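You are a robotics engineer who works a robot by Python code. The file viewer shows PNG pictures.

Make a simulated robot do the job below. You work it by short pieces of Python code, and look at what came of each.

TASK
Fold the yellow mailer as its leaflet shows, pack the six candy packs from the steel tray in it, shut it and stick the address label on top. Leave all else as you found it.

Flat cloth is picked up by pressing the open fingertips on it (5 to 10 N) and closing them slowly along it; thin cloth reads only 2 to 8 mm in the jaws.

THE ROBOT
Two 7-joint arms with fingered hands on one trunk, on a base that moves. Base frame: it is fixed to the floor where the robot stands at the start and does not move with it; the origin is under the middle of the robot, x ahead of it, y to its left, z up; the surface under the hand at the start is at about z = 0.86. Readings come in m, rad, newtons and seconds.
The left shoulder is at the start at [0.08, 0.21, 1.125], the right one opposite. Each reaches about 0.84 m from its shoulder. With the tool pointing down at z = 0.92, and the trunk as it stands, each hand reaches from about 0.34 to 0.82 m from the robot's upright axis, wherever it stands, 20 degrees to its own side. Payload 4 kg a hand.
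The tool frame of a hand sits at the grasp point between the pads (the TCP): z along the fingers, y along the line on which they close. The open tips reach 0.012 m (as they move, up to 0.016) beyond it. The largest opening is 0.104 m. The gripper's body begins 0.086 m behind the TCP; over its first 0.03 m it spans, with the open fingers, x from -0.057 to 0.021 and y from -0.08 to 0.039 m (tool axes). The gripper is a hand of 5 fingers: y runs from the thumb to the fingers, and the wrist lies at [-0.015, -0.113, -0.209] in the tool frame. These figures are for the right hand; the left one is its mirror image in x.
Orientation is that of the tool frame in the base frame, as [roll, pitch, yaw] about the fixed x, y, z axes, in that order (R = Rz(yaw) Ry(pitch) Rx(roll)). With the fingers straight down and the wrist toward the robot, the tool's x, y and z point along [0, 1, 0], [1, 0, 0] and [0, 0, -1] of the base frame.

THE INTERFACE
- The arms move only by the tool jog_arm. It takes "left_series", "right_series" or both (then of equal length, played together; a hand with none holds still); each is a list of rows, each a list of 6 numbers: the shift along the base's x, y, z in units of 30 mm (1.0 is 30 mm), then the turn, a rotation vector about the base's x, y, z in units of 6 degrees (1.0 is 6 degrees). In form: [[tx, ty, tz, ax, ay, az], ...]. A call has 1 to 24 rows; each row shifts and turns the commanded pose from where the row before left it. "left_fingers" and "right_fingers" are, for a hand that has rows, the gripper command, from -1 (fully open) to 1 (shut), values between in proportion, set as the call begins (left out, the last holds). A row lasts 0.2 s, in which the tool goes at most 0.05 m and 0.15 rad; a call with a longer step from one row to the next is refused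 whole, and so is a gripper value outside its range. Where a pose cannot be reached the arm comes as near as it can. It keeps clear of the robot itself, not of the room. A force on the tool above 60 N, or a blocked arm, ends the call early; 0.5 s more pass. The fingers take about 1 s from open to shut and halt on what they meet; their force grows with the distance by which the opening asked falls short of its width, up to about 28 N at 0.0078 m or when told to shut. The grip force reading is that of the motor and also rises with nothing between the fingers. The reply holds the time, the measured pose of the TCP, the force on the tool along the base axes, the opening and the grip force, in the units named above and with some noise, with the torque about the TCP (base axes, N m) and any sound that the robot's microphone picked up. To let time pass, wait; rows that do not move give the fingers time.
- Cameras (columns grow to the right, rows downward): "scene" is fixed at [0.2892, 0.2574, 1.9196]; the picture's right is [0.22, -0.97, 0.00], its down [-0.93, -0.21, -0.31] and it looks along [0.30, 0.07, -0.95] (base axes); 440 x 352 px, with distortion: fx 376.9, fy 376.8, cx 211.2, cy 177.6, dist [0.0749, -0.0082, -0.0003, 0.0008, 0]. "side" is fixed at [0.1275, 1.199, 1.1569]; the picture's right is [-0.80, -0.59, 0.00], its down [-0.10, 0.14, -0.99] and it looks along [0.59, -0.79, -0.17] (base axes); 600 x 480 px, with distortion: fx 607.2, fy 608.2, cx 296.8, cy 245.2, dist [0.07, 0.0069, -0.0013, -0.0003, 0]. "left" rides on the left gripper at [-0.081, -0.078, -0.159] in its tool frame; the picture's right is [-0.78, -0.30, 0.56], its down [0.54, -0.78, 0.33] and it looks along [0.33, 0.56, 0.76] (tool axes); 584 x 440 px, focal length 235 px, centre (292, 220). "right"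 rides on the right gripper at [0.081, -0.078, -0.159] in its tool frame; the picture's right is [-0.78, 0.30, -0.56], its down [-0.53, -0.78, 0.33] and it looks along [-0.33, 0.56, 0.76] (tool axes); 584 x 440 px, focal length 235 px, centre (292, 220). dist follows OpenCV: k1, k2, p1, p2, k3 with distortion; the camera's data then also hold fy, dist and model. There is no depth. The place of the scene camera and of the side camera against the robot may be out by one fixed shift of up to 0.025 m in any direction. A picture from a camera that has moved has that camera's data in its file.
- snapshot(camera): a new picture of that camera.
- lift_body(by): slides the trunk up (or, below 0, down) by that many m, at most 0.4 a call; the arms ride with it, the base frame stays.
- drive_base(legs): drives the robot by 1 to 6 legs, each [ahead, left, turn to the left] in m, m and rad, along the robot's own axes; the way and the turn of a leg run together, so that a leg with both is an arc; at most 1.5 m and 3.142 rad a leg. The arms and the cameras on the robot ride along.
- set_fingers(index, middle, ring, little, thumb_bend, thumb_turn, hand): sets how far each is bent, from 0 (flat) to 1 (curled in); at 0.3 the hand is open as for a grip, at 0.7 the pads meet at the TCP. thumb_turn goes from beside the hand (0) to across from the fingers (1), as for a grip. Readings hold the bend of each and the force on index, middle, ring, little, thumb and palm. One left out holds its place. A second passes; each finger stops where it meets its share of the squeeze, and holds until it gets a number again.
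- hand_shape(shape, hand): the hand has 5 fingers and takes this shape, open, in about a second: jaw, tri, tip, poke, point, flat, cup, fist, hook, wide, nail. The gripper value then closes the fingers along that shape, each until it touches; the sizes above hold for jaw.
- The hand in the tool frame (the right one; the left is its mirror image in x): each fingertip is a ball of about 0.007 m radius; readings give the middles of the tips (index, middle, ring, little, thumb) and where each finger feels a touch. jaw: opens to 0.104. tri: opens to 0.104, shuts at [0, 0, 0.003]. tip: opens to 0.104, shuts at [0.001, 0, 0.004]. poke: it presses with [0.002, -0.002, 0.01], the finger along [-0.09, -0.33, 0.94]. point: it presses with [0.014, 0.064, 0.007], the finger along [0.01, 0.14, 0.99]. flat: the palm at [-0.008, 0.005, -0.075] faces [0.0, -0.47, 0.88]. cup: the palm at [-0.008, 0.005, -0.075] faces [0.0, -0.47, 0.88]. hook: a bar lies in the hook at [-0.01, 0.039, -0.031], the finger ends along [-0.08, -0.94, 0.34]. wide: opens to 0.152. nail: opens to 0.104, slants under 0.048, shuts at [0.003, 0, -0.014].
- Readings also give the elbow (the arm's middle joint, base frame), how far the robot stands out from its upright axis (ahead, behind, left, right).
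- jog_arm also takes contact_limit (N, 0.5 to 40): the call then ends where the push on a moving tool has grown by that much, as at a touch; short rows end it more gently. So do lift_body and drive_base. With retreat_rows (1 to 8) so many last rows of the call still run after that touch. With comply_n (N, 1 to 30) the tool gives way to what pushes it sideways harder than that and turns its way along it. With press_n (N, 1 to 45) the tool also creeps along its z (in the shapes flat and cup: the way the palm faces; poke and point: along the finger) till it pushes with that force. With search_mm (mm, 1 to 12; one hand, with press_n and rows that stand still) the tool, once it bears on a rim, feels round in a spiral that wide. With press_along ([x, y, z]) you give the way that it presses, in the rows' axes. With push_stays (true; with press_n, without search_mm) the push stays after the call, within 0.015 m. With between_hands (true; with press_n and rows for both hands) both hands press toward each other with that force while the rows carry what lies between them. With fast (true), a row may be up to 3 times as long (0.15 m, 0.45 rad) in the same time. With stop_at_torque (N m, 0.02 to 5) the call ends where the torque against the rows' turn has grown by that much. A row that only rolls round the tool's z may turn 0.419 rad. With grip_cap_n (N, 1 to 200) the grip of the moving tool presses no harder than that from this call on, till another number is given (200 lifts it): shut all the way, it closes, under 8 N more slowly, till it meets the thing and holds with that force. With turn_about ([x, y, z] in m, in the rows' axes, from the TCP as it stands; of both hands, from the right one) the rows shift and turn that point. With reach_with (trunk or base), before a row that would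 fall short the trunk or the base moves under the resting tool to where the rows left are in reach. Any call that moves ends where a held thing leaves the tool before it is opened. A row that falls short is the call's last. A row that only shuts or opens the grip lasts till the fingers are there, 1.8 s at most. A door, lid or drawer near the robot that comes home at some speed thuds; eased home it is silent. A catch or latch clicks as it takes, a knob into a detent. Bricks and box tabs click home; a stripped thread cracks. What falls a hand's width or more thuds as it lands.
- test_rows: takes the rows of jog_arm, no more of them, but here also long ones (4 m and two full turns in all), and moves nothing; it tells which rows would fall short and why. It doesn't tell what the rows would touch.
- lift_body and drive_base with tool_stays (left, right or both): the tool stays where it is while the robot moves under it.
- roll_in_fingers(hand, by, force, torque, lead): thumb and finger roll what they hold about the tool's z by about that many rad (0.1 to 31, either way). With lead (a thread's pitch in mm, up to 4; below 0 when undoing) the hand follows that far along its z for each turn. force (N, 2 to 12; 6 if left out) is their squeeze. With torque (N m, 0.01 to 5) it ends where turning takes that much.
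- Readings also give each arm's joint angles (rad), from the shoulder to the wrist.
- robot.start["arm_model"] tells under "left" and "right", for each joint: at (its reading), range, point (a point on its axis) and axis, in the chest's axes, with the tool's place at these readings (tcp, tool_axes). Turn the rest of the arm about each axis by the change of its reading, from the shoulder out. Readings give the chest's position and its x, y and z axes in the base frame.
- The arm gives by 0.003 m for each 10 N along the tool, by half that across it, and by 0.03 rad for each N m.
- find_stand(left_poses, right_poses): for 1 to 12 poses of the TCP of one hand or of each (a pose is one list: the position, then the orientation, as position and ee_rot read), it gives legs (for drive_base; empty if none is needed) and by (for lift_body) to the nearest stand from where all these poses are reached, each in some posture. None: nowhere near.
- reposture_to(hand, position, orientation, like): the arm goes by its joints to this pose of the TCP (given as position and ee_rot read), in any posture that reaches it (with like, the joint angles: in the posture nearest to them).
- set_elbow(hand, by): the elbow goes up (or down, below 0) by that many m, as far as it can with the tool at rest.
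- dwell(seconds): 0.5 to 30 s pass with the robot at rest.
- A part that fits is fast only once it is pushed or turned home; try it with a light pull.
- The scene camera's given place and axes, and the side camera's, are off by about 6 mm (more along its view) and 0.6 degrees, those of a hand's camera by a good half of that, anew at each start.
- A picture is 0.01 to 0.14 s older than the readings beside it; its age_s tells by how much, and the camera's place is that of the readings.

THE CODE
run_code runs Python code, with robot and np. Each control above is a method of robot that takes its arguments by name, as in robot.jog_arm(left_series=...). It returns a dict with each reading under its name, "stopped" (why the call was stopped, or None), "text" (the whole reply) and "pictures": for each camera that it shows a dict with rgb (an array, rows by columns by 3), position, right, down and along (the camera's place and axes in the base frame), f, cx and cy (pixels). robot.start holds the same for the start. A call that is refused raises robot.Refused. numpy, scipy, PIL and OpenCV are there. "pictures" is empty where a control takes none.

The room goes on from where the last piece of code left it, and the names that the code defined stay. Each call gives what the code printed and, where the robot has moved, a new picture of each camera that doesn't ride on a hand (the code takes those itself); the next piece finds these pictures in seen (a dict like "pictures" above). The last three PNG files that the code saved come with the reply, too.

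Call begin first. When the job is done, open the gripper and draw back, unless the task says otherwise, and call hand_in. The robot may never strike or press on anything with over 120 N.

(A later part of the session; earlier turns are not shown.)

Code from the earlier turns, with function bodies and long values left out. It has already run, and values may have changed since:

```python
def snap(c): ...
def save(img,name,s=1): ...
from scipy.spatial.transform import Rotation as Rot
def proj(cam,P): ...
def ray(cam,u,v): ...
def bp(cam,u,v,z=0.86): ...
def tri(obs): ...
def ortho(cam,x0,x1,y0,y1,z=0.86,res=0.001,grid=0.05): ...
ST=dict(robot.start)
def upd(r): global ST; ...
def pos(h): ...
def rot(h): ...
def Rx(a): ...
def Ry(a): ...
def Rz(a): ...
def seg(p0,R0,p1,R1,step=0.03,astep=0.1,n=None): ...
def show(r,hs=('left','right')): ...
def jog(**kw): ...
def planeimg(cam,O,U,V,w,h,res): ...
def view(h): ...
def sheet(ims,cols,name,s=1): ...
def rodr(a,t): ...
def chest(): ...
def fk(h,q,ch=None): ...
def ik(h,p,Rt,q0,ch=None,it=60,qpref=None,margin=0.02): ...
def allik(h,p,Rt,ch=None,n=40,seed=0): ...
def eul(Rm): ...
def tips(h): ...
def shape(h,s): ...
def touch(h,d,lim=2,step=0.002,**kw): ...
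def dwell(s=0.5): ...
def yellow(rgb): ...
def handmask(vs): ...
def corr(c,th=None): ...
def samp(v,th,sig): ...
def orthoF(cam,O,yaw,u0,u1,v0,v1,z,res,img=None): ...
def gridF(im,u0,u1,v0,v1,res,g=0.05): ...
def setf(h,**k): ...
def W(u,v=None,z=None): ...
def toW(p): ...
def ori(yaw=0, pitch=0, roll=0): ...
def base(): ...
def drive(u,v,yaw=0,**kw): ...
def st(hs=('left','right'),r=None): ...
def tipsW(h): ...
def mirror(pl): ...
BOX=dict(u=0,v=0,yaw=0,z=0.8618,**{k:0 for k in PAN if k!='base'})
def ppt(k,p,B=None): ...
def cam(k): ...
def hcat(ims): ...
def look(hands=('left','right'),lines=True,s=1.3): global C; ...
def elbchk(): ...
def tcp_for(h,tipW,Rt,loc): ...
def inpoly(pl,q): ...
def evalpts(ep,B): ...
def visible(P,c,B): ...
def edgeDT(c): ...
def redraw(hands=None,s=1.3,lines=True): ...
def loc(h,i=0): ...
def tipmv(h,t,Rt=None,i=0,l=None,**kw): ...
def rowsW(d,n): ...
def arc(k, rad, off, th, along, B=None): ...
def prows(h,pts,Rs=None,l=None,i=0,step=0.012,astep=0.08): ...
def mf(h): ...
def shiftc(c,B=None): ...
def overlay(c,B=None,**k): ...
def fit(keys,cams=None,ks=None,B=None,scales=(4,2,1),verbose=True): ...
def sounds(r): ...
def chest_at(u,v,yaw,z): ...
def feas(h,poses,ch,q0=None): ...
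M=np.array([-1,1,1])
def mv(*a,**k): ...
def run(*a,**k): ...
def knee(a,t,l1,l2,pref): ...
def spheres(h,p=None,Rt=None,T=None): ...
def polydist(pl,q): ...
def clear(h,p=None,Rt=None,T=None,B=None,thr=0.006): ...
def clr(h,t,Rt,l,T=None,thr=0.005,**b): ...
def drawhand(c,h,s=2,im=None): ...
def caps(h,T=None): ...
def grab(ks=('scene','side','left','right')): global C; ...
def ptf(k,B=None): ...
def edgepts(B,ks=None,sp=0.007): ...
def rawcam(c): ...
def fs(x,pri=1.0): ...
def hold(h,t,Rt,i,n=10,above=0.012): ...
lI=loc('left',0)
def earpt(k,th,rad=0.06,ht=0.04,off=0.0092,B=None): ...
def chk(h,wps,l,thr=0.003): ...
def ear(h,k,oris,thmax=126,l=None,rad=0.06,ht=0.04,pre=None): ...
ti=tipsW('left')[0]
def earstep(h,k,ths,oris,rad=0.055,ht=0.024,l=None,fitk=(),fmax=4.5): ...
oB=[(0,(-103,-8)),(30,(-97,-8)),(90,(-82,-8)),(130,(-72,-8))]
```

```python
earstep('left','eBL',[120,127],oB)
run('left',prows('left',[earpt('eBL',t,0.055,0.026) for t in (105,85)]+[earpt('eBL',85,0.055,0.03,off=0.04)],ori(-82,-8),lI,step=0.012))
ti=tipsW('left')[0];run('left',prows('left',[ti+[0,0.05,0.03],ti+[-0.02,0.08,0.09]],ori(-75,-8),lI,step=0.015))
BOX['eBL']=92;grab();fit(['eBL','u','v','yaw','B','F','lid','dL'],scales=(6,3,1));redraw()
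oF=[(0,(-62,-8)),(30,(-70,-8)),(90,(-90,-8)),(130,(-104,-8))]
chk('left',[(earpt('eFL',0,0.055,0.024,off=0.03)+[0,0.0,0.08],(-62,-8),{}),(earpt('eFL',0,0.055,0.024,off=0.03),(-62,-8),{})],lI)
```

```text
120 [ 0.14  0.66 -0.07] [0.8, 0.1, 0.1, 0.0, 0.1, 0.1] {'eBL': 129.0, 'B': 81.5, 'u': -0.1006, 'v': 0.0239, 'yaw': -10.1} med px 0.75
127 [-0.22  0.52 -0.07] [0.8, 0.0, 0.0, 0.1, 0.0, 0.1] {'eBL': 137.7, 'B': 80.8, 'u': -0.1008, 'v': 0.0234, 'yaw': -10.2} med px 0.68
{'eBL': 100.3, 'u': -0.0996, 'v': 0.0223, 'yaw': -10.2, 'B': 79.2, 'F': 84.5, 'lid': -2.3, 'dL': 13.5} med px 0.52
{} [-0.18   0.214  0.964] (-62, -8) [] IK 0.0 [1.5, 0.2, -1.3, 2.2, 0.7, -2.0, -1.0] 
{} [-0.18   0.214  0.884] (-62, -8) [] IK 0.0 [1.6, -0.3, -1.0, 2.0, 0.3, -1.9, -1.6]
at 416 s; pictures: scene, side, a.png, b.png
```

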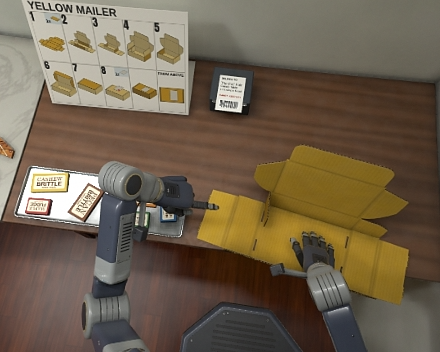

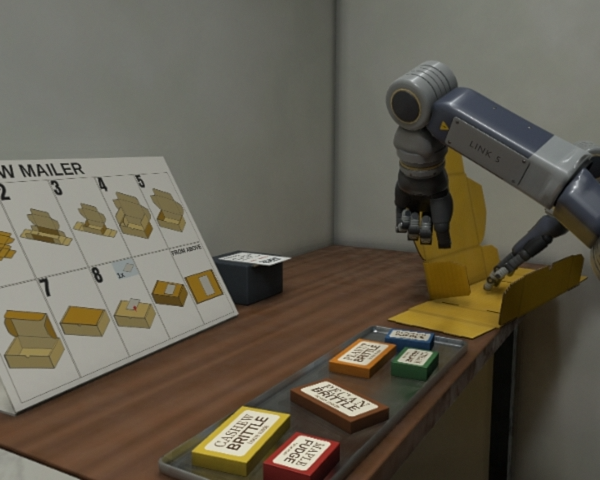

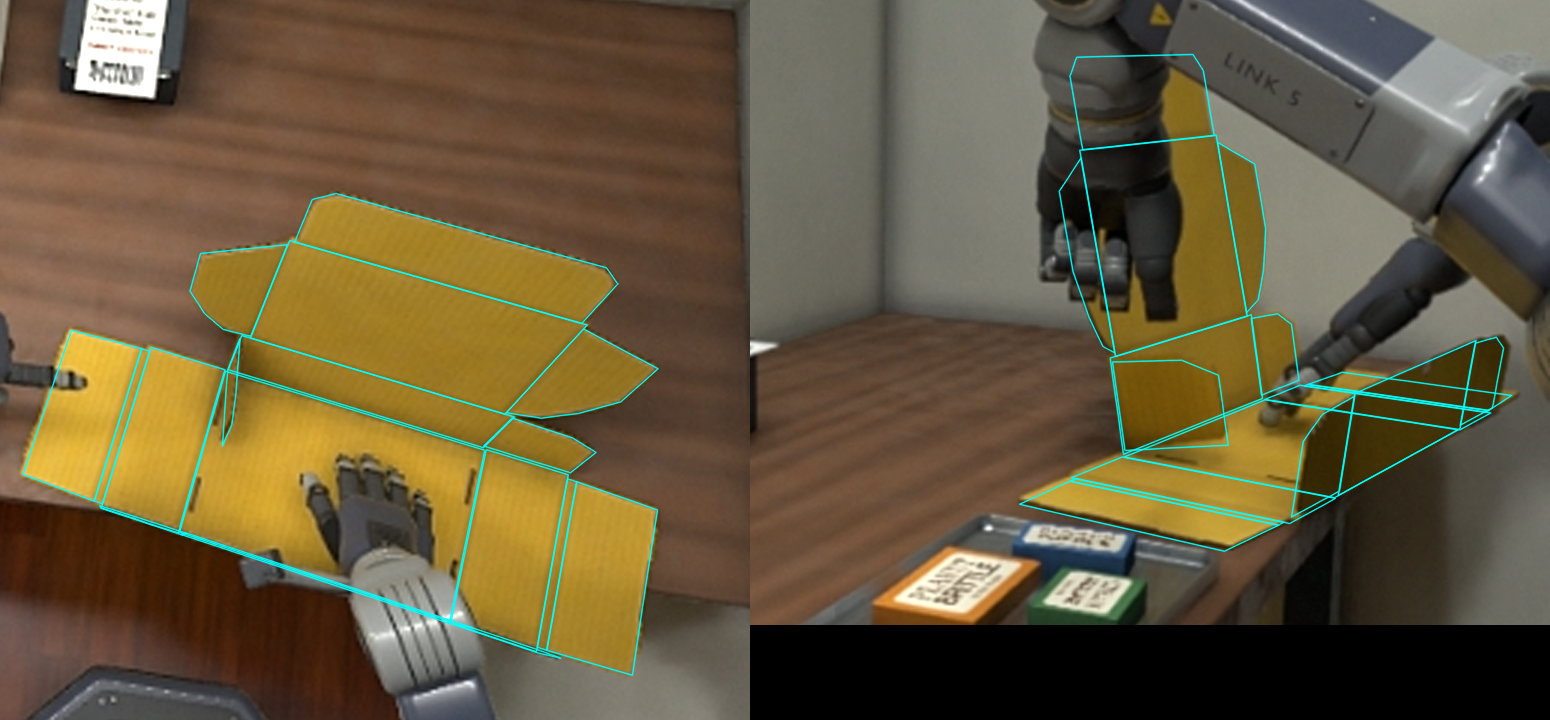

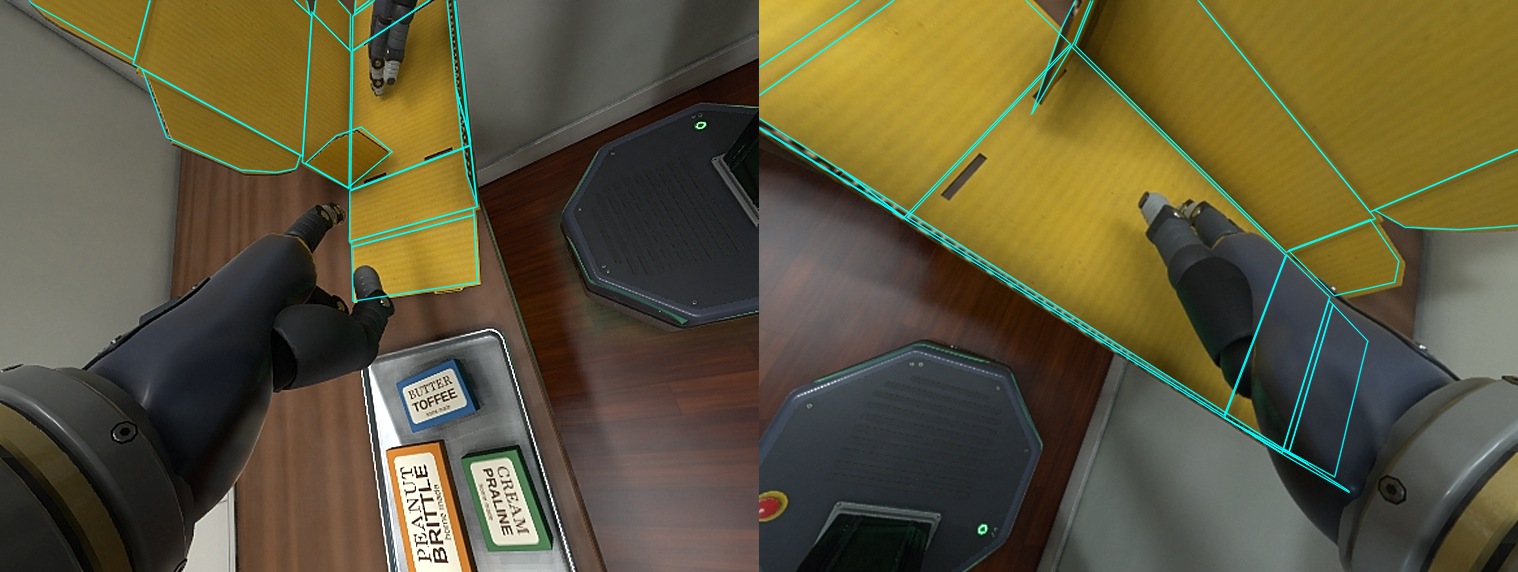

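```python
oF=[(0,(-64,-2)),(30,(-72,-4)),(90,(-90,-8)),(130,(-102,-8))]
s0=earpt('eFL',0,0.055,0.026,off=0.025)
run('left',prows('left',[s0+[0.04,0.09,0.06],s0+[0,0.06,0.01],s0],ori(-64,-2),lI,step=0.015))
ok=earstep('left','eFL',[0,20,40,60,80,100,120],oF,ht=0.026,fmax=2.5)
if ok:
    run('left',prows('left',[earpt('eFL',t,0.055,0.026) for t in (100,80)]+[earpt('eFL',80,0.055,0.03,off=0.04)],ori(-88,-8),lI,step=0.012))
    ti=tipsW('left')[0];run('left',prows('left',[ti+[0,0.04,0.03],ti+[0.02,0.07,0.09]],ori(-75,-5),lI,step=0.015))
    BOX['eFL']=90;grab();fit(['eFL','eBL','u','v','yaw','B','F'],scales=(6,3,1))
redraw()
```

```text
0 [ 0.06 -0.15  0.23] [0.0, 0.1, 0.0, 0.1, 0.1, 0.1] {'eFL': -0.8, 'F': 84.3, 'u': -0.0993, 'v': 0.0218, 'yaw': -10.3} med px 0.57
20 [-0.7   0.38  0.19] [0.6, 0.0, 0.0, 0.0, 0.0, 0.0] {'eFL': 13.7, 'F': 84.7, 'u': -0.0998, 'v': 0.0222, 'yaw': -10.2} med px 0.62
40 [-0.49  0.12  0.23] [0.6, 0.1, 0.0, 0.0, 0.0, 0.1] {'eFL': 34.5, 'F': 88.0, 'u': -0.1001, 'v': 0.022, 'yaw': -10.3} med px 0.64
60 [-0.94  1.52 -0.47] [0.9, 0.0, 0.0, 0.0, 0.0, 0.0] {'eFL': 55.6, 'F': 89.3, 'u': -0.1007, 'v': 0.0224, 'yaw': -10.2} med px 0.63
80 [-0.13  0.28 -0.3 ] [1.0, 0.0, 0.0, 0.1, 0.0, 0.0] {'eFL': 85.2, 'F': 89.1, 'u': -0.1013, 'v': 0.0227, 'yaw': -9.9} med px 0.64
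100 [0.27 0.73 0.35] [0.8, 0.0, 0.1, 0.0, 0.1, 0.0] {'eFL': 100.7, 'F': 85.1, 'u': -0.1008, 'v': 0.0221, 'yaw': -9.9} med px 0.68
120 [ 0.43  0.71 -0.45] [1.0, 0.0, 0.0, 0.0, 0.0, 0.1] {'eFL': 132.0, 'F': 81.9, 'u': -0.1002, 'v': 0.0231, 'yaw': -10.1} med px 0.7
{'eFL': 84.2, 'eBL': 100.6, 'u': -0.1017, 'v': 0.0223, 'yaw': -10.1, 'B': 78.6, 'F': 82.8} med px 0.65
at 444 s; pictures: scene, side, a.png, b.png
```

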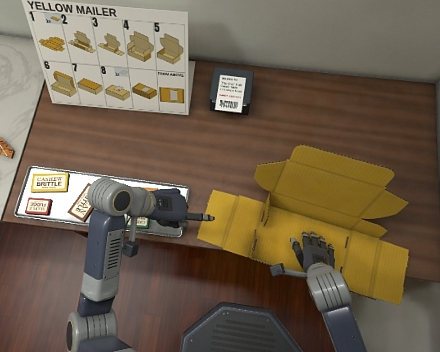

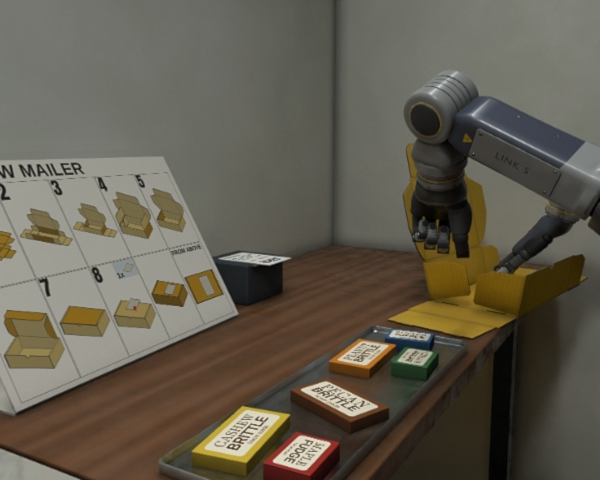

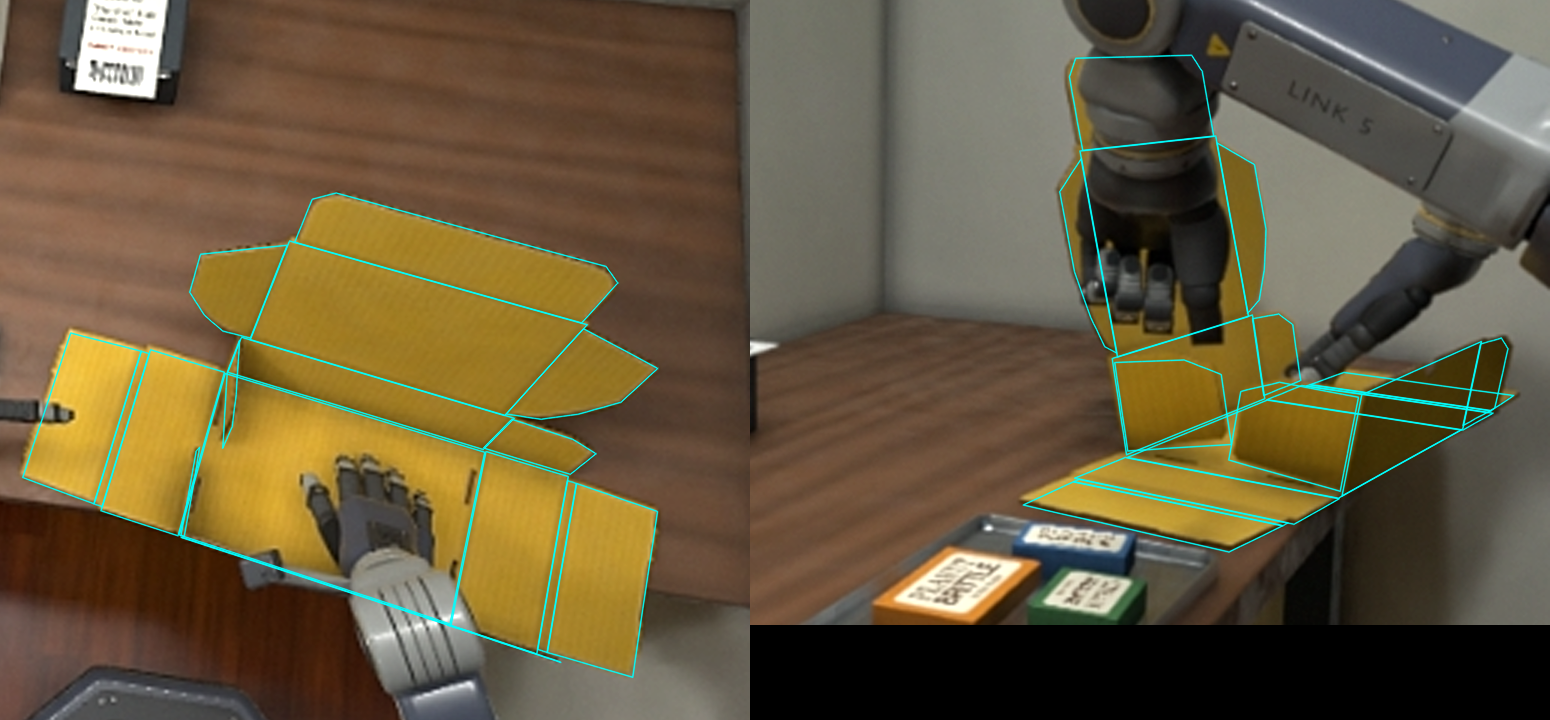

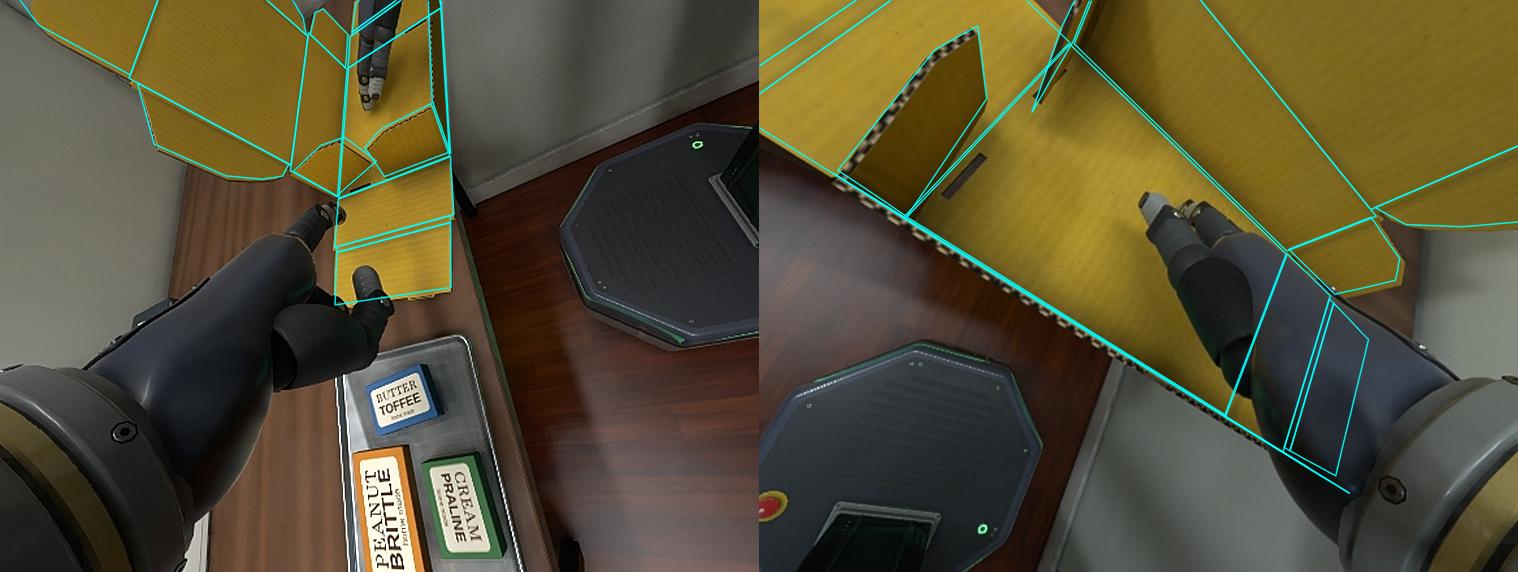

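```python
run('left',prows('left',[earpt('eFL',85,0.055,0.03,off=0.04)+[0,0.04,0.03],earpt('eFL',85,0.055,0.026,off=0.02)],ori(-88,-8),lI,step=0.015))
ok=earstep('left','eFL',[95,112,127],oF,ht=0.026,fmax=2.5)
run('left',prows('left',[earpt('eFL',t,0.055,0.026) for t in (105,85)]+[earpt('eFL',85,0.055,0.03,off=0.04)],ori(-88,-8),lI,step=0.012))
ti=tipsW('left')[0];run('left',prows('left',[ti+[0,0.04,0.03],ti+[0.02,0.07,0.11]],ori(-70,-3),lI,step=0.015))
# lift the right hand out along its fingers
d=toW(pos('right'))-toW(pos('right'));jog(right_series=rowsW([0.006,0,0.015],4)+rowsW([0.0,0,0.09],6))
BOX['eFL']=90;grab();fit(['eFL','eBL','u','v','yaw','B','F'],scales=(6,3,1))
tipmv('right',[-0.10,-0.13,1.0],ori(20,-15),i=1)
shape('right','point');shape('left','poke');dwell(1.5);lR=loc('right',0);print(ST['right_fingertips'],ST['left_fingertips']);st()
oBR=[(0,(65,-22,0)),(40,(55,-20,0)),(90,(50,-10,0)),(130,(45,-5,0))]
def Oi(oris,th): return tuple(float(np.interp(th,[o[0] for o in oris],[o[1][j] for o in oris])) for j in range(len(oris[0][1])))
chk('right',[(earpt('eBR',0,0.057,0.028,off=0.025),Oi(oBR,0),{})]+[(earpt('eBR',th,0.057,0.028),Oi(oBR,th),{'eBR':th}) for th in(0,30,60,90,110,125)],lR)
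oFR=[(0,(15,0,0)),(40,(25,0,0)),(90,(55,-5,0)),(130,(75,-8,0))]
chk('right',[(earpt('eFR',0,0.057,0.028,off=0.025),Oi(oFR,0),{})]+[(earpt('eFR',th,0.057,0.028),Oi(oFR,th),{'eFR':th,'eBR':92}) for th in(0,30,60,90,110,125)],lR)
redraw()
```

```text
95 [ 0.05  0.3  -0.06] [0.4, 0.0, 0.0, 0.0, 0.0, 0.1] {'eFL': 99.1, 'F': 82.3, 'u': -0.1008, 'v': 0.0239, 'yaw': -10.2} med px 0.7
112 [ 0.46  0.67 -0.19] [0.8, 0.0, 0.0, 0.0, 0.0, 0.0] {'eFL': 122.3, 'F': 83.8, 'u': -0.1006, 'v': 0.0218, 'yaw': -10.0} med px 0.65
127 [0.43 0.65 0.24] [0.8, 0.0, 0.0, 0.0, 0.1, 0.1] {'eFL': 131.2, 'F': 82.9, 'u': -0.1003, 'v': 0.0229, 'yaw': -10.1} med px 0.66
{'eFL': 98.7, 'eBL': 98.7, 'u': -0.1022, 'v': 0.0217, 'yaw': -10.5, 'B': 79.5, 'F': 81.0} med px 0.55
t 463.7 stopped stopped in row 4 (right hand): the arm was blocked; the commanded pose is now the measured one
  right p [0.3949, 0.0233, 0.9871] e [-162.2   -0.9   96.9] F [-0.7, 0.9, 0.2] w 0.096 g 0.1 ff [0.0, 0.0, 0.0, 0.0, 0.0, 0.0] elb [0.2799, -0.2604, 1.0769]
  >> right joints allow a turn about the tool's z of: [1.745, -4.014]
  >> the right forearm leant on something, up to 113 N
  >> hardest press of base, trunk or arm so far: 87 N
  >> stops so far: 1
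  >> stopped in row 4 (right hand): the arm was blocked; the commanded pose is now the measured one
!! right elbow near wall [-0.325 -0.297  1.077]
[[0.0145, 0.0631, 0.0004], [-0.0101, -0.0059, -0.0569], [-0.0247, -0.0109, -0.0622], [-0.0369, -0.0101, -0.0667], [0.0179, 0.0307, -0.0265]] [[-0.0022, -0.0006, 0.003], [0.009, -0.0043, -0.0471], [0.0251, -0.0067, -0.0547], [0.0367, -0.009, -0.0621], [-0.0053, -0.0034, -0.0408]]
  left tcpW [-0.1039  0.3531  0.9871] F [-0.1  1.2  0.1] ff [0.0, 0.0, 0.0, 0.0, 0.1, 0.0] w 0.0 elbW [-0.38  0.48  1.03] q [ 1.08  0.69 -0.9   1.74  1.18 -1.82 -0.95]
  right tcpW [-0.1828 -0.0247  0.985 ] F [-0.1 -0.2  0.1] ff [0.0, 0.0, 0.1, 0.1, 0.1, 0.1] w 0.0 elbW [-0.32 -0.29  1.06] q [ 0.88  0.8  -1.46  2.22  0.65 -1.89  0.99]
{} [-0.026 -0.171  0.886] (65.0, -22.0, 0.0) [(0, 'dR', 'palm')] IK 0.0 [1.0, 1.1, -1.4, 1.3, 1.3, -1.4, -0.9] [-0.32, -0.35, 1.14]
{'eBR': 0} [-0.041 -0.169  0.889] (65.0, -22.0, 0.0) [(-7, 'eBR', 'indexM'), (-4, 'eBR', 'indexD'), (0, 'eBR', 'indexP'), (0, 'eBR', 'thumbD'), (3, 'dR', 'palm')] IK 0.0 [1.1, 1.1, -1.4, 1.4, 1.3, -1.4, -0.9] [-0.34, -0.35, 1.13]
{'eBR': 30} [-0.069 -0.161  0.895] (57.5, -20.5, 0.0) [(-6, 'eBR', 'indexM'), (-3, 'eBR', 'indexD'), (0, 'eBR', 'thumbD'), (2, 'eBR', 'indexP')] IK 0.0 [1.2, 1.0, -1.5, 1.6, 1.2, -1.4, -0.7] [-0.37, -0.36, 1.12]
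{'eBR': 60} [-0.09  -0.14   0.899] (53.0, -16.0, 0.0) [(-2, 'eBR', 'indexM'), (0, 'eBR', 'indexD')] IK 0.0 [1.4, 1.0, -1.5, 1.7, 1.2, -1.4, -0.6] [-0.41, -0.35, 1.1]
{'eBR': 90} [-0.098 -0.111  0.901] (50.0, -10.0, 0.0) [(0, 'eBR', 'indexD'), (3, 'eBR', 'indexM')] IK 0.0 [1.5, 0.9, -1.6, 1.8, 1.1, -1.3, -0.6] [-0.44, -0.34, 1.08]
{'eBR': 110} [-0.095 -0.091  0.901] (47.5, -7.5, 0.0) [(0, 'eBR', 'indexD')] IK 0.0 [1.5, 0.8, -1.6, 1.9, 1.1, -1.3, -0.5] [-0.45, -0.33, 1.07]
{'eBR': 125} [-0.088 -0.078  0.901] (45.625, -5.625, 0.0) [(0, 'eBR', 'indexD')] IK 0.0 [1.5, 0.8, -1.6, 1.9, 1.0, -1.3, -0.5] [-0.45, -0.32, 1.06]
{} [-0.242 -0.131  0.887] (15.0, 0.0, 0.0) [] IK 28.5 [1.8, 1.5, -2.5, 2.3, 0.3, -0.5, 0.8] [-0.54, -0.39, 1.27]
{'eFR': 0, 'eBR': 92} [-0.227 -0.134  0.889] (15.0, 0.0, 0.0) [(0, 'eFR', 'indexD'), (2, 'eFR', 'indexM')] IK 18.7 [1.8, 1.5, -2.5, 2.3, 0.2, -0.5, 0.9] [-0.54, -0.39, 1.27]
{'eFR': 30, 'eBR': 92} [-0.197 -0.137  0.894] (22.5, 0.0, 0.0) [(0, 'eFR', 'indexD')] IK 0.0 [1.8, 1.6, -2.5, 2.2, 0.2, -0.3, 0.9] [-0.52, -0.4, 1.29]
{'eFR': 60, 'eBR': 92} [-0.17  -0.125  0.898] (37.0, -2.0, 0.0) [(0, 'eFR', 'indexD')] IK 0.0 [1.4, 1.7, -2.5, 2.1, 0.4, -0.1, 0.9] [-0.41, -0.4, 1.34]
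{'eFR': 90, 'eBR': 92} [-0.152 -0.101  0.9  ] (55.0, -5.0, 0.0) [(0, 'eFR', 'indexD')] IK 0.0 [1.1, 1.9, -2.5, 1.9, -0.2, 0.1, 1.5] [-0.33, -0.37, 1.38]
{'eFR': 110, 'eBR': 92} [-0.148 -0.081  0.9  ] (65.0, -6.5, 0.0) [(0, 'eFR', 'indexD')] IK 0.1 [1.0, 1.9, -2.5, 1.9, -0.2, 0.2, 1.5] [-0.3, -0.35, 1.38]
{'eFR': 125, 'eBR': 92} [-0.15  -0.066  0.899] (72.5, -7.625, 0.0) [(0, 'eFR', 'indexD')] IK 0.1 [0.9, 1.9, -2.5, 1.8, -0.3, 0.3, 1.5] [-0.28, -0.33, 1.38]
at 468 s; hardest press of base, trunk or arm so far: 87 N; pictures: scene, side, a.png, b.png
```

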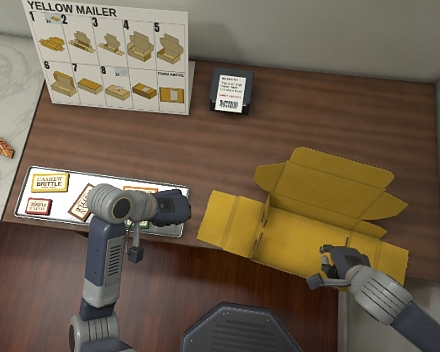

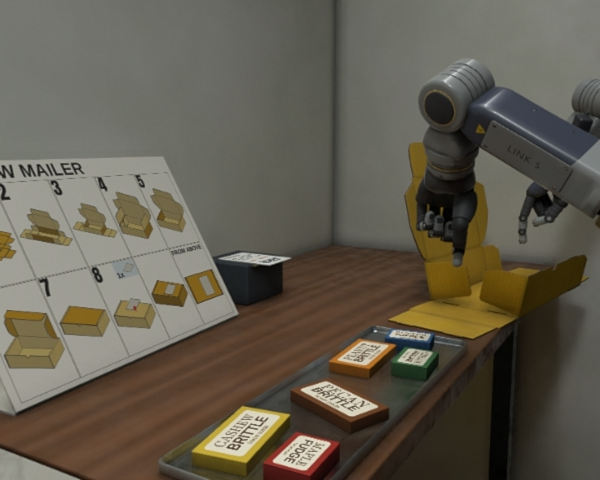

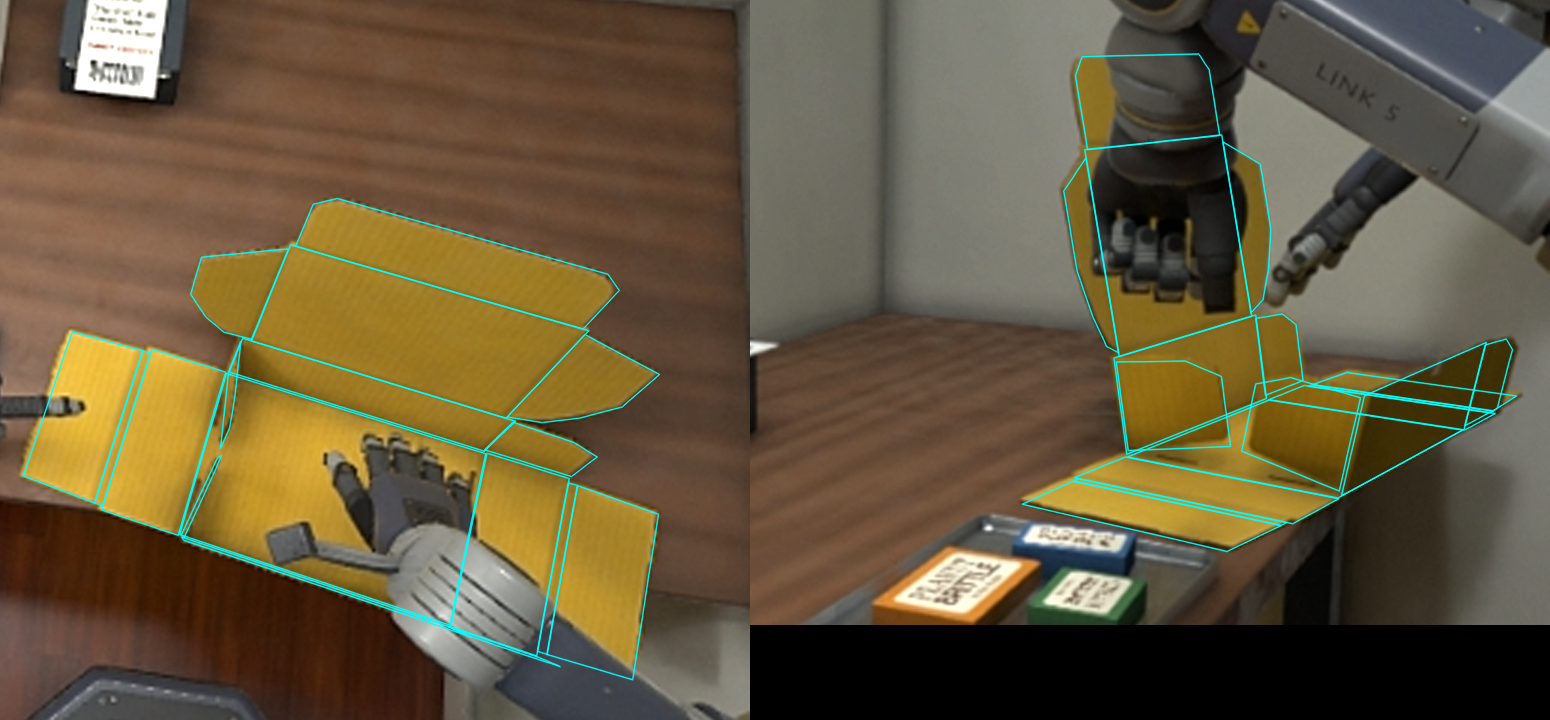

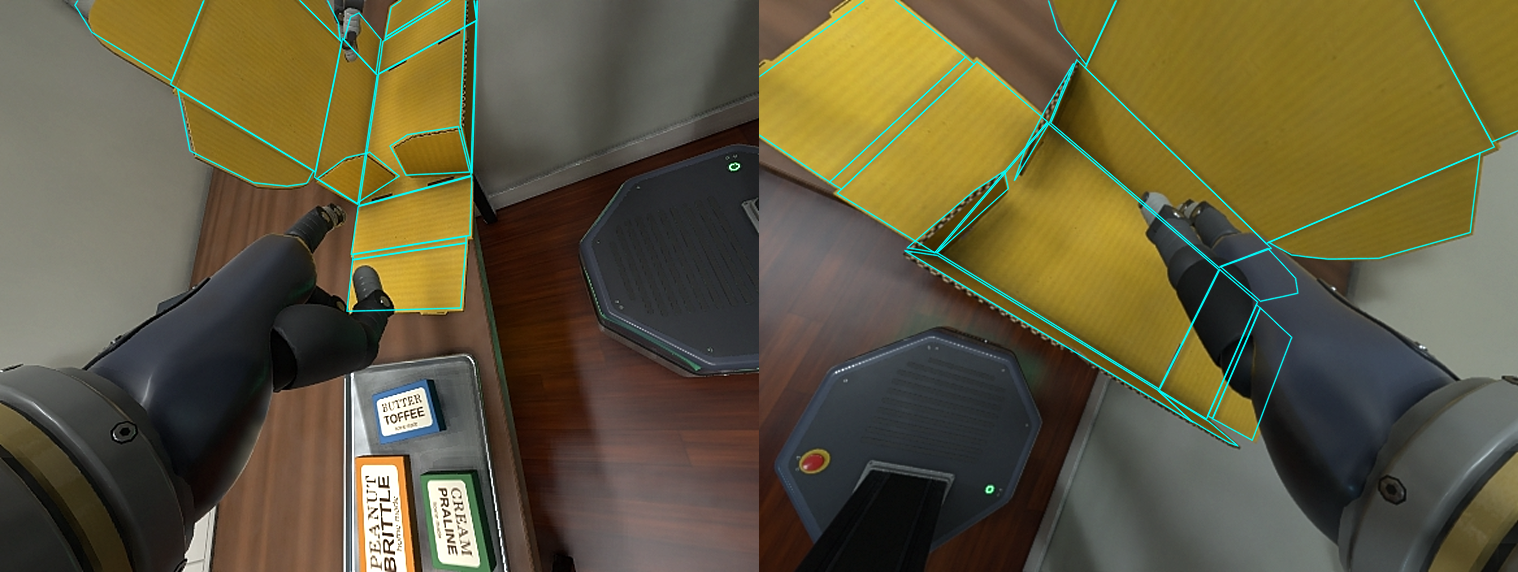

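```python
r=upd(robot.drive_base(legs=[[0,0.06,0]]));print(r['stopped'],base());st()
drive(-0.60,0.24);st()
def wallguard(h,rows):
    # refuse rows that would bring the right wrist, camera or hand near the side wall
    if h!='right': return
    assert base()[1]>0.225,'base too near the wall'
    p,Rt=pos(h),rot(h)
    for rw in rows:
        p=p+np.array(rw[:3])*0.03;Rt=Rot.from_rotvec(np.radians(np.array(rw[3:])*6)).as_matrix()@Rt
        w=toW(p+np.array([[-0.015,-0.113,-0.209],[-0.015,-0.07,-0.16],[0.085,-0.085,-0.17],[-0.03,0.03,-0.07],[0,0.1,-0.02]])@Rt.T)
        if (w[:,1]-np.array([0.075,0.045,0.025,0.035,0.02])).min()<-0.33: raise RuntimeError('too near the wall %s'%np.round(w[:,1],3))
def jog(**kw):
    if 'right_series' in kw: wallguard('right',kw['right_series'])
    r=upd(robot.jog_arm(**kw))
    if 'leant' in r['text'] or (r['stopped'] and 'blocked' in r['stopped']):
        print(r['stopped']);sounds(r);raise RuntimeError('arm blocked')
    return r
look();fit(['eFL','eBL','u','v','yaw','B','F','ou','ov'],scales=(6,3,1));redraw()
```

```text
None [-0.52430013  0.16193558  0.24416951]
  left tcpW [-0.1033  0.4151  0.9859] F [-0.7 -0.  -0.8] ff [0.1, 0.0, 0.1, 0.0, 0.0, 0.0] w 0.0 elbW [-0.37  0.54  1.03] q [ 1.08  0.69 -0.9   1.74  1.18 -1.82 -0.95]
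  right tcpW [-0.184   0.0369  0.9852] F [-0.1  0.1 -0.1] ff [0.0, 0.0, 0.1, 0.0, 0.0, 0.0] w 0.0 elbW [-0.33 -0.22  1.07] q [ 0.88  0.8  -1.46  2.22  0.65 -1.89  0.99]
base [-0.6    0.239 -0.1  ] None
  left tcpW [-0.1784  0.4917  0.9883] F [1.  0.1 0.2] ff [0.0, 0.0, 0.0, 0.1, 0.1, 0.0] w 0.0 elbW [-0.45  0.62  1.03] q [ 1.08  0.69 -0.9   1.74  1.18 -1.82 -0.95]
  right tcpW [-0.2585  0.1139  0.9853] F [-0.2 -0.3  0.4] ff [0.0, 0.0, 0.0, 0.0, 0.0, 0.0] w 0.0 elbW [-0.4  -0.15  1.06] q [ 0.88  0.8  -1.46  2.22  0.65 -1.88  0.99]
{'eFL': 101.0, 'eBL': 99.5, 'u': -0.1003, 'v': 0.02, 'yaw': -10.5, 'B': 79.8, 'F': 80.7, 'ou': 0.0024, 'ov': 0.0018} med px 0.5
at 472 s; hardest press of base, trunk or arm so far: 87 N; pictures: scene, side, a.png, b.png
```

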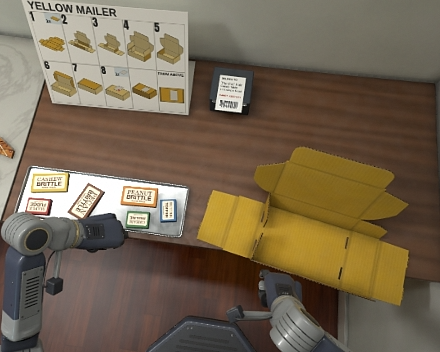

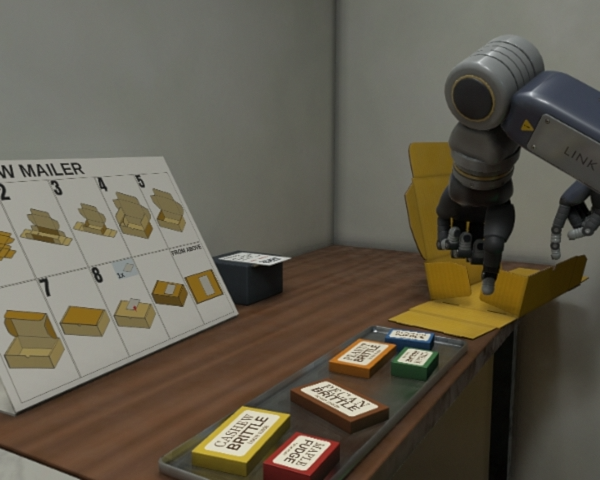

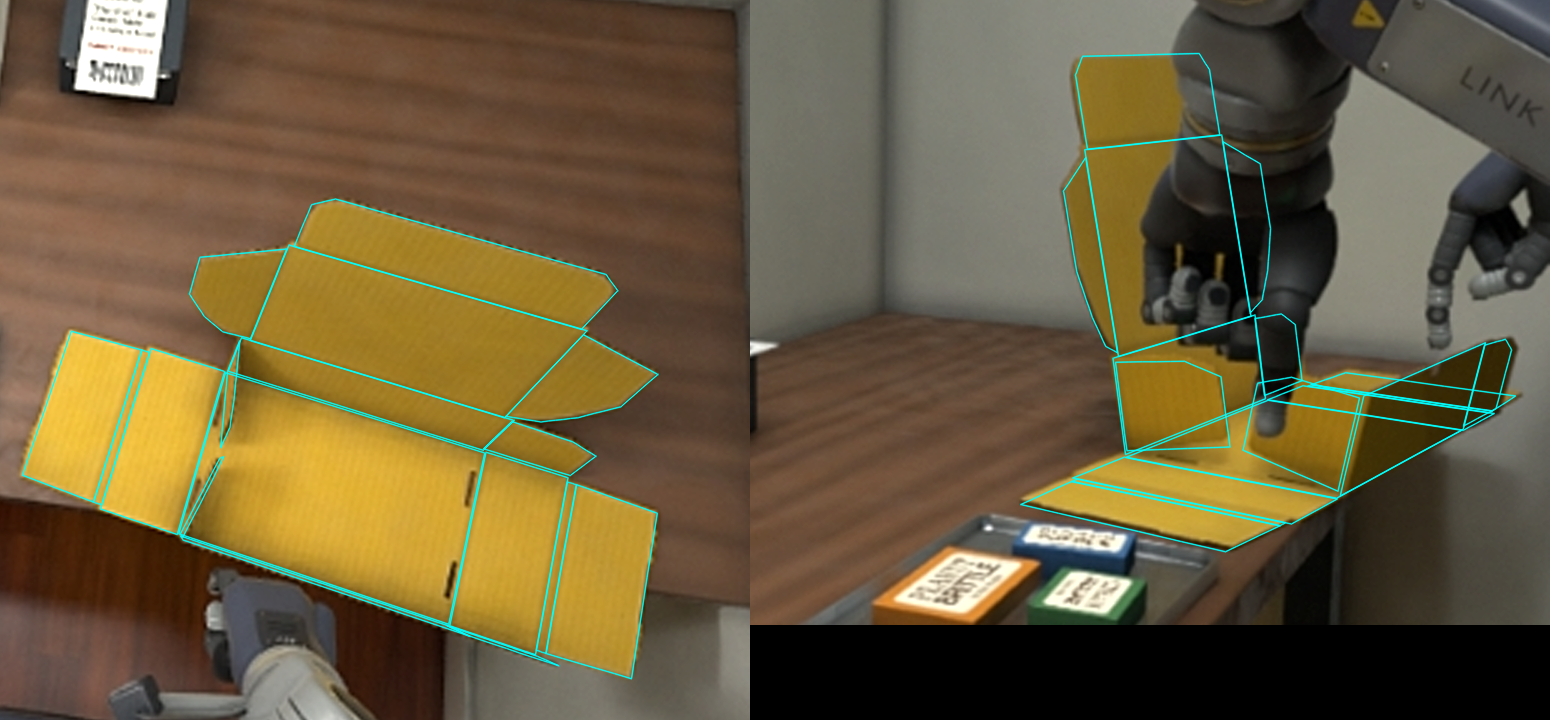

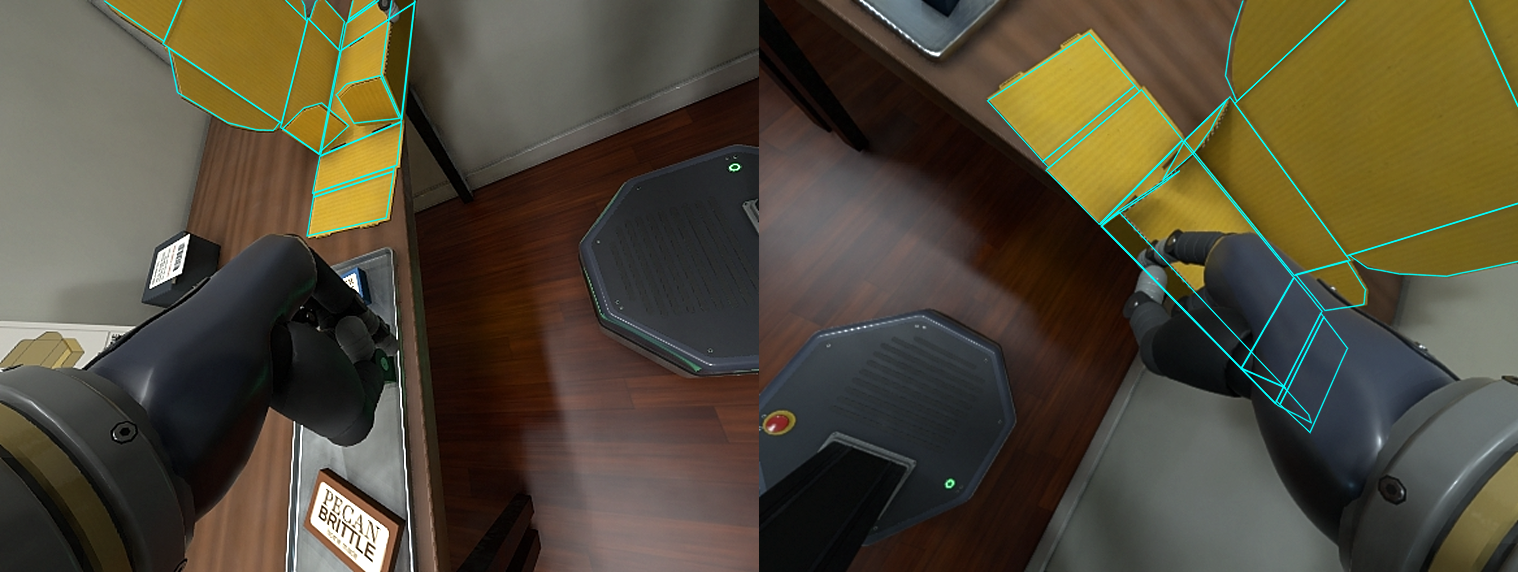

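```python
def wallm(h,p,Rt):
    w=toW(p+np.array([[-0.015,-0.113,-0.209],[-0.015,-0.07,-0.16],[0.085,-0.085,-0.17],[-0.03,0.03,-0.07],[0,0.1,-0.02]])@Rt.T)
    return (w[:,1]-np.array([0.075,0.045,0.025,0.035,0.02])).min()+0.33
def search(h,t,l,b,yaws,pitches,rolls,allow=(),prev=None,n=3,q0=None,other=True,T=None):
    out=[];B=dict(BOX,**b);oh='left' if h=='right' else 'right';_,Po,Ro=spheres(oh)
    for y in yaws:
        for p in pitches:
            for r in rolls:
                Rt=ori(y,p,r);P=W(t)-Rt@l
                if h=='right' and wallm(h,P,Rt)<0.003: continue
                cl=[c for c in clear(h,P,Rt,T,B,0.012) if not any(c[1]==a and c[2] in bb for a,bb in allow) and c[1]!='WALL']
                m=min([c[0] for c in cl]+[12]);hh=99
                if other:
                    _,Pm,Rm=spheres(h,P,Rt,T);hh=int(1000*(np.linalg.norm(Pm[:,None]-Po[None],axis=-1)-Rm[:,None]-Ro[None]).min());m=min(m,hh-15)
                sc=m-(0 if prev is None else 0.04*np.abs(np.array([y,p,r])-prev).sum())
                out.append((sc,(y,p,r),cl[:3],hh))
    out.sort(key=lambda x:-x[0]);res=[]
    for sc,o,cl,hh in out[:40]:
        f=feas(h,[(t,ori(*o),l)],chest(),q0)[0]
        if f[0]<1 and abs(f[1][5])<1.95 and f[1][3]>0.2: res.append((o,cl,hh,f[1]))
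        if len(res)>=n: break
    return res
lL=loc('left',0);t=ppt('base',[0.01,0.02,0.0088]);Rh=ori(-55,0)
print(clr('left',t,Rh,lL,thr=0.015),feas('left',[(t,Rh,lL)],chest()))
tipmv('right',[-0.20,-0.08,1.0],ori(20,-10));st(('right',))
tipmv('left',[t[0]-0.02,0.25,1.0],Rh);tipmv('left',t+[0,0,0.12],Rh)
hold('left',t,Rh,0,n=8)
prev=np.array([55,-15,10])
for th in(0,30,60,90,120):
    t=earpt('eBR',th,0.057,0.028);rs=search('right',t,lR,{'eBR':th},range(20,91,10),range(-25,11,7),(0,10,20,30),[('eBR',('indexD','indexM'))],prev,n=1)
    print(th,np.round(t,3),rs);prev=np.array(rs[0][0]) if rs else prev
```

```text
[(0, 'base', 'indexD'), (3, 'table', 'indexD'), (13, 'B', 'littleP'), (15, 'B', 'littleM'), (15, 'lid', 'littleP')] [(np.float64(0.0), [-0.3, 0.9, -1.0, 0.9, 0.7, -0.9, 0.0], [-0.3, 0.4, 1.08])]
  right tcpW [-0.2542 -0.1175  1.0116] F [ 0.5 -0.  -0.5] ff [0.0, 0.1, 0.0, 0.0, 0.0, 0.0] w 0.0 elbW [-0.59 -0.21  1.11] q [ 1.75  0.98 -1.35  2.05  1.21 -1.54 -0.2 ]
hold left [1.2, 0.8, 9.8] [-0.0875  0.0391  0.8717]
0 [-0.039 -0.17   0.889] [((20, -11, 0), [(2, 'eBR', 'indexP'), (9, 'eBR', 'middleP'), (10, 'eBR', 'middleM')], 159, [1.2, 1.0, -1.3, 1.2, 1.2, -1.2, -0.5])]
30 [-0.068 -0.163  0.894] [((20, -4, 0), [(5, 'eBR', 'indexP'), (5, 'eBR', 'thumbD')], 154, [1.4, 0.9, -1.3, 1.3, 1.2, -1.1, -0.6])]
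60 [-0.089 -0.142  0.899] [((30, -4, 0), [(8, 'eBR', 'indexP'), (8, 'eBR', 'thumbD')], 136, [1.4, 0.9, -1.3, 1.4, 1.3, -1.2, -0.8])]
90 [-0.096 -0.113  0.901] [((30, -4, 0), [], 111, [1.5, 0.9, -1.4, 1.5, 1.2, -1.2, -0.7])]
120 [-0.089 -0.084  0.901] [((30, -4, 0), [], 82, [1.4, 0.9, -1.4, 1.5, 1.2, -1.2, -0.6])]
at 484 s; hardest press of base, trunk or arm so far: 87 N; pictures: scene, side
```

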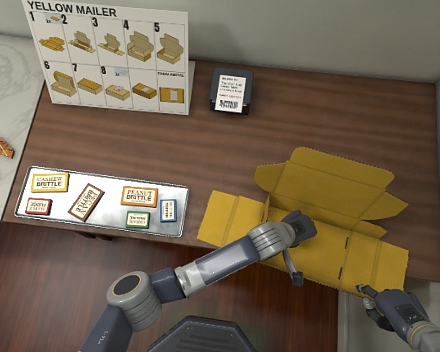

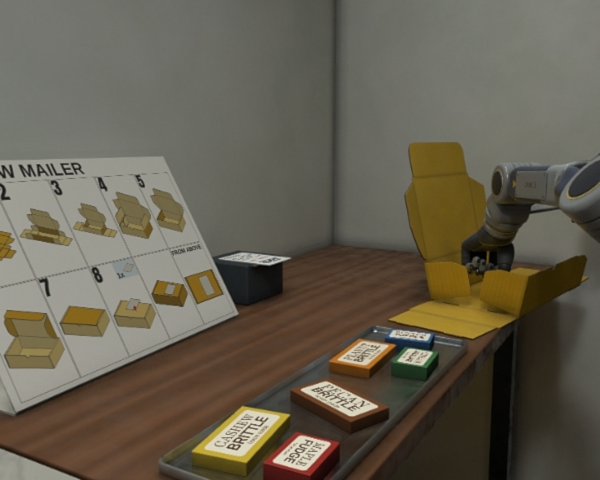

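```python
def search(h,t,l,b,yaws,pitches,rolls,allow=(),prev=None,n=3,q0=None,other=True,T=None,w=0.04):
    out=[];B=dict(BOX,**b);oh='left' if h=='right' else 'right';_,Po,Ro=spheres(oh)
    for y in yaws:
        for p in pitches:
            for r in rolls:
                Rt=ori(y,p,r);P=W(t)-Rt@l
                if h=='right' and wallm(h,P,Rt)<0.003: continue
                cl=[c for c in clear(h,P,Rt,T,B,0.012) if c[1]!='WALL']
                m=min([c[0]*2+12 if any(c[1]==a and c[2] in bb for a,bb in allow) else c[0] for c in cl]+[12]);hh=99
                if other:
                    _,Pm,Rm=spheres(h,P,Rt,T);hh=int(1000*(np.linalg.norm(Pm[:,None]-Po[None],axis=-1)-Rm[:,None]-Ro[None]).min());m=min(m,hh-15)
                sc=m-(0 if prev is None else w*np.abs(np.array([y,p,r])-prev).sum())
                out.append((sc,(y,p,r),cl[:4],hh))
    out.sort(key=lambda x:-x[0]);res=[]
    for sc,o,cl,hh in out[:40]:
        f=feas(h,[(t,ori(*o),l)],chest(),q0)[0]
        if f[0]<1 and abs(f[1][5])<1.95 and f[1][3]>0.2: res.append((o,cl,hh,f[1]))
        if len(res)>=n: break
    return res
TPOKE=np.array(ST['left_fingertips'])
for nm,T,ht in(('point',np.array(ST['right_fingertips']),0.04),('poke',TPOKE*M,0.04)):
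    prev=np.array([20,-10,0])
    for th in(0,30,60,90,120):
        t=earpt('eBR',th,0.057,ht);rs=search('right',t,T[0],{'eBR':th},range(-10,71,10),range(-25,11,7),(0,10,20),[('eBR',('indexD','indexM'))],prev,n=1,T=T)
        print(nm,th,np.round(t,3),rs);prev=np.array(rs[0][0]) if rs else prev
```

```text
point 0 [-0.037 -0.171  0.901] [((0, -25, 10), [(-3, 'eBR', 'indexM'), (-1, 'eBR', 'indexD'), (8, 'dR', 'palm'), (9, 'eBR', 'thumbD')], 161, [1.1, 1.1, -1.2, 1.0, 1.2, -1.4, -0.2])]
point 30 [-0.066 -0.163  0.906] [((-10, -25, 10), [(-1, 'eBR', 'indexM'), (0, 'eBR', 'indexD'), (10, 'eBR', 'thumbD')], 153, [1.2, 1.1, -1.3, 1.2, 1.1, -1.4, 0.1])]
point 60 [-0.087 -0.142  0.911] [((10, -25, 10), [(0, 'eBR', 'indexD'), (2, 'eBR', 'indexM'), (12, 'eBR', 'thumbD')], 135, [1.2, 1.1, -1.3, 1.2, 1.2, -1.5, -0.2])]
point 90 [-0.094 -0.113  0.913] [((10, -25, 10), [(0, 'eBR', 'indexD'), (2, 'eBR', 'indexM')], 110, [1.2, 1.1, -1.3, 1.3, 1.2, -1.5, -0.1])]
point 120 [-0.087 -0.084  0.913] [((10, -25, 10), [(0, 'eBR', 'indexD'), (2, 'eBR', 'indexM')], 80, [1.2, 1.1, -1.3, 1.4, 1.2, -1.5, -0.0])]
poke 0 [-0.037 -0.171  0.901] [((-10, -11, 20), [(0, 'eBR', 'indexD'), (12, 'eBR', 'indexM')], 156, [1.1, 1.0, -1.1, 1.0, 1.2, -1.1, -0.1])]
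poke 30 [-0.066 -0.163  0.906] [((-10, -4, 20), [(0, 'eBR', 'indexD'), (10, 'eBR', 'indexM'), (12, 'dR', 'palm')], 150, [1.3, 0.9, -1.2, 1.2, 1.1, -1.1, -0.0])]
poke 60 [-0.087 -0.142  0.911] [((-10, -4, 20), [(0, 'eBR', 'indexD'), (8, 'eBR', 'indexM')], 133, [1.3, 0.8, -1.2, 1.4, 1.1, -1.1, 0.1])]
poke 90 [-0.094 -0.113  0.913] [((-10, 3, 20), [(0, 'eBR', 'indexD'), (4, 'eBR', 'indexM')], 107, [1.5, 0.7, -1.3, 1.6, 0.9, -1.0, 0.1])]
poke 120 [-0.087 -0.084  0.913] [((-10, 10, 20), [(0, 'eBR', 'indexD'), (1, 'eBR', 'indexM')], 69, [1.5, 0.5, -1.4, 1.7, 0.7, -0.9, 0.2])]
at 484 s; hardest press of base, trunk or arm so far: 87 N; pictures: none, as the robot has not moved
```

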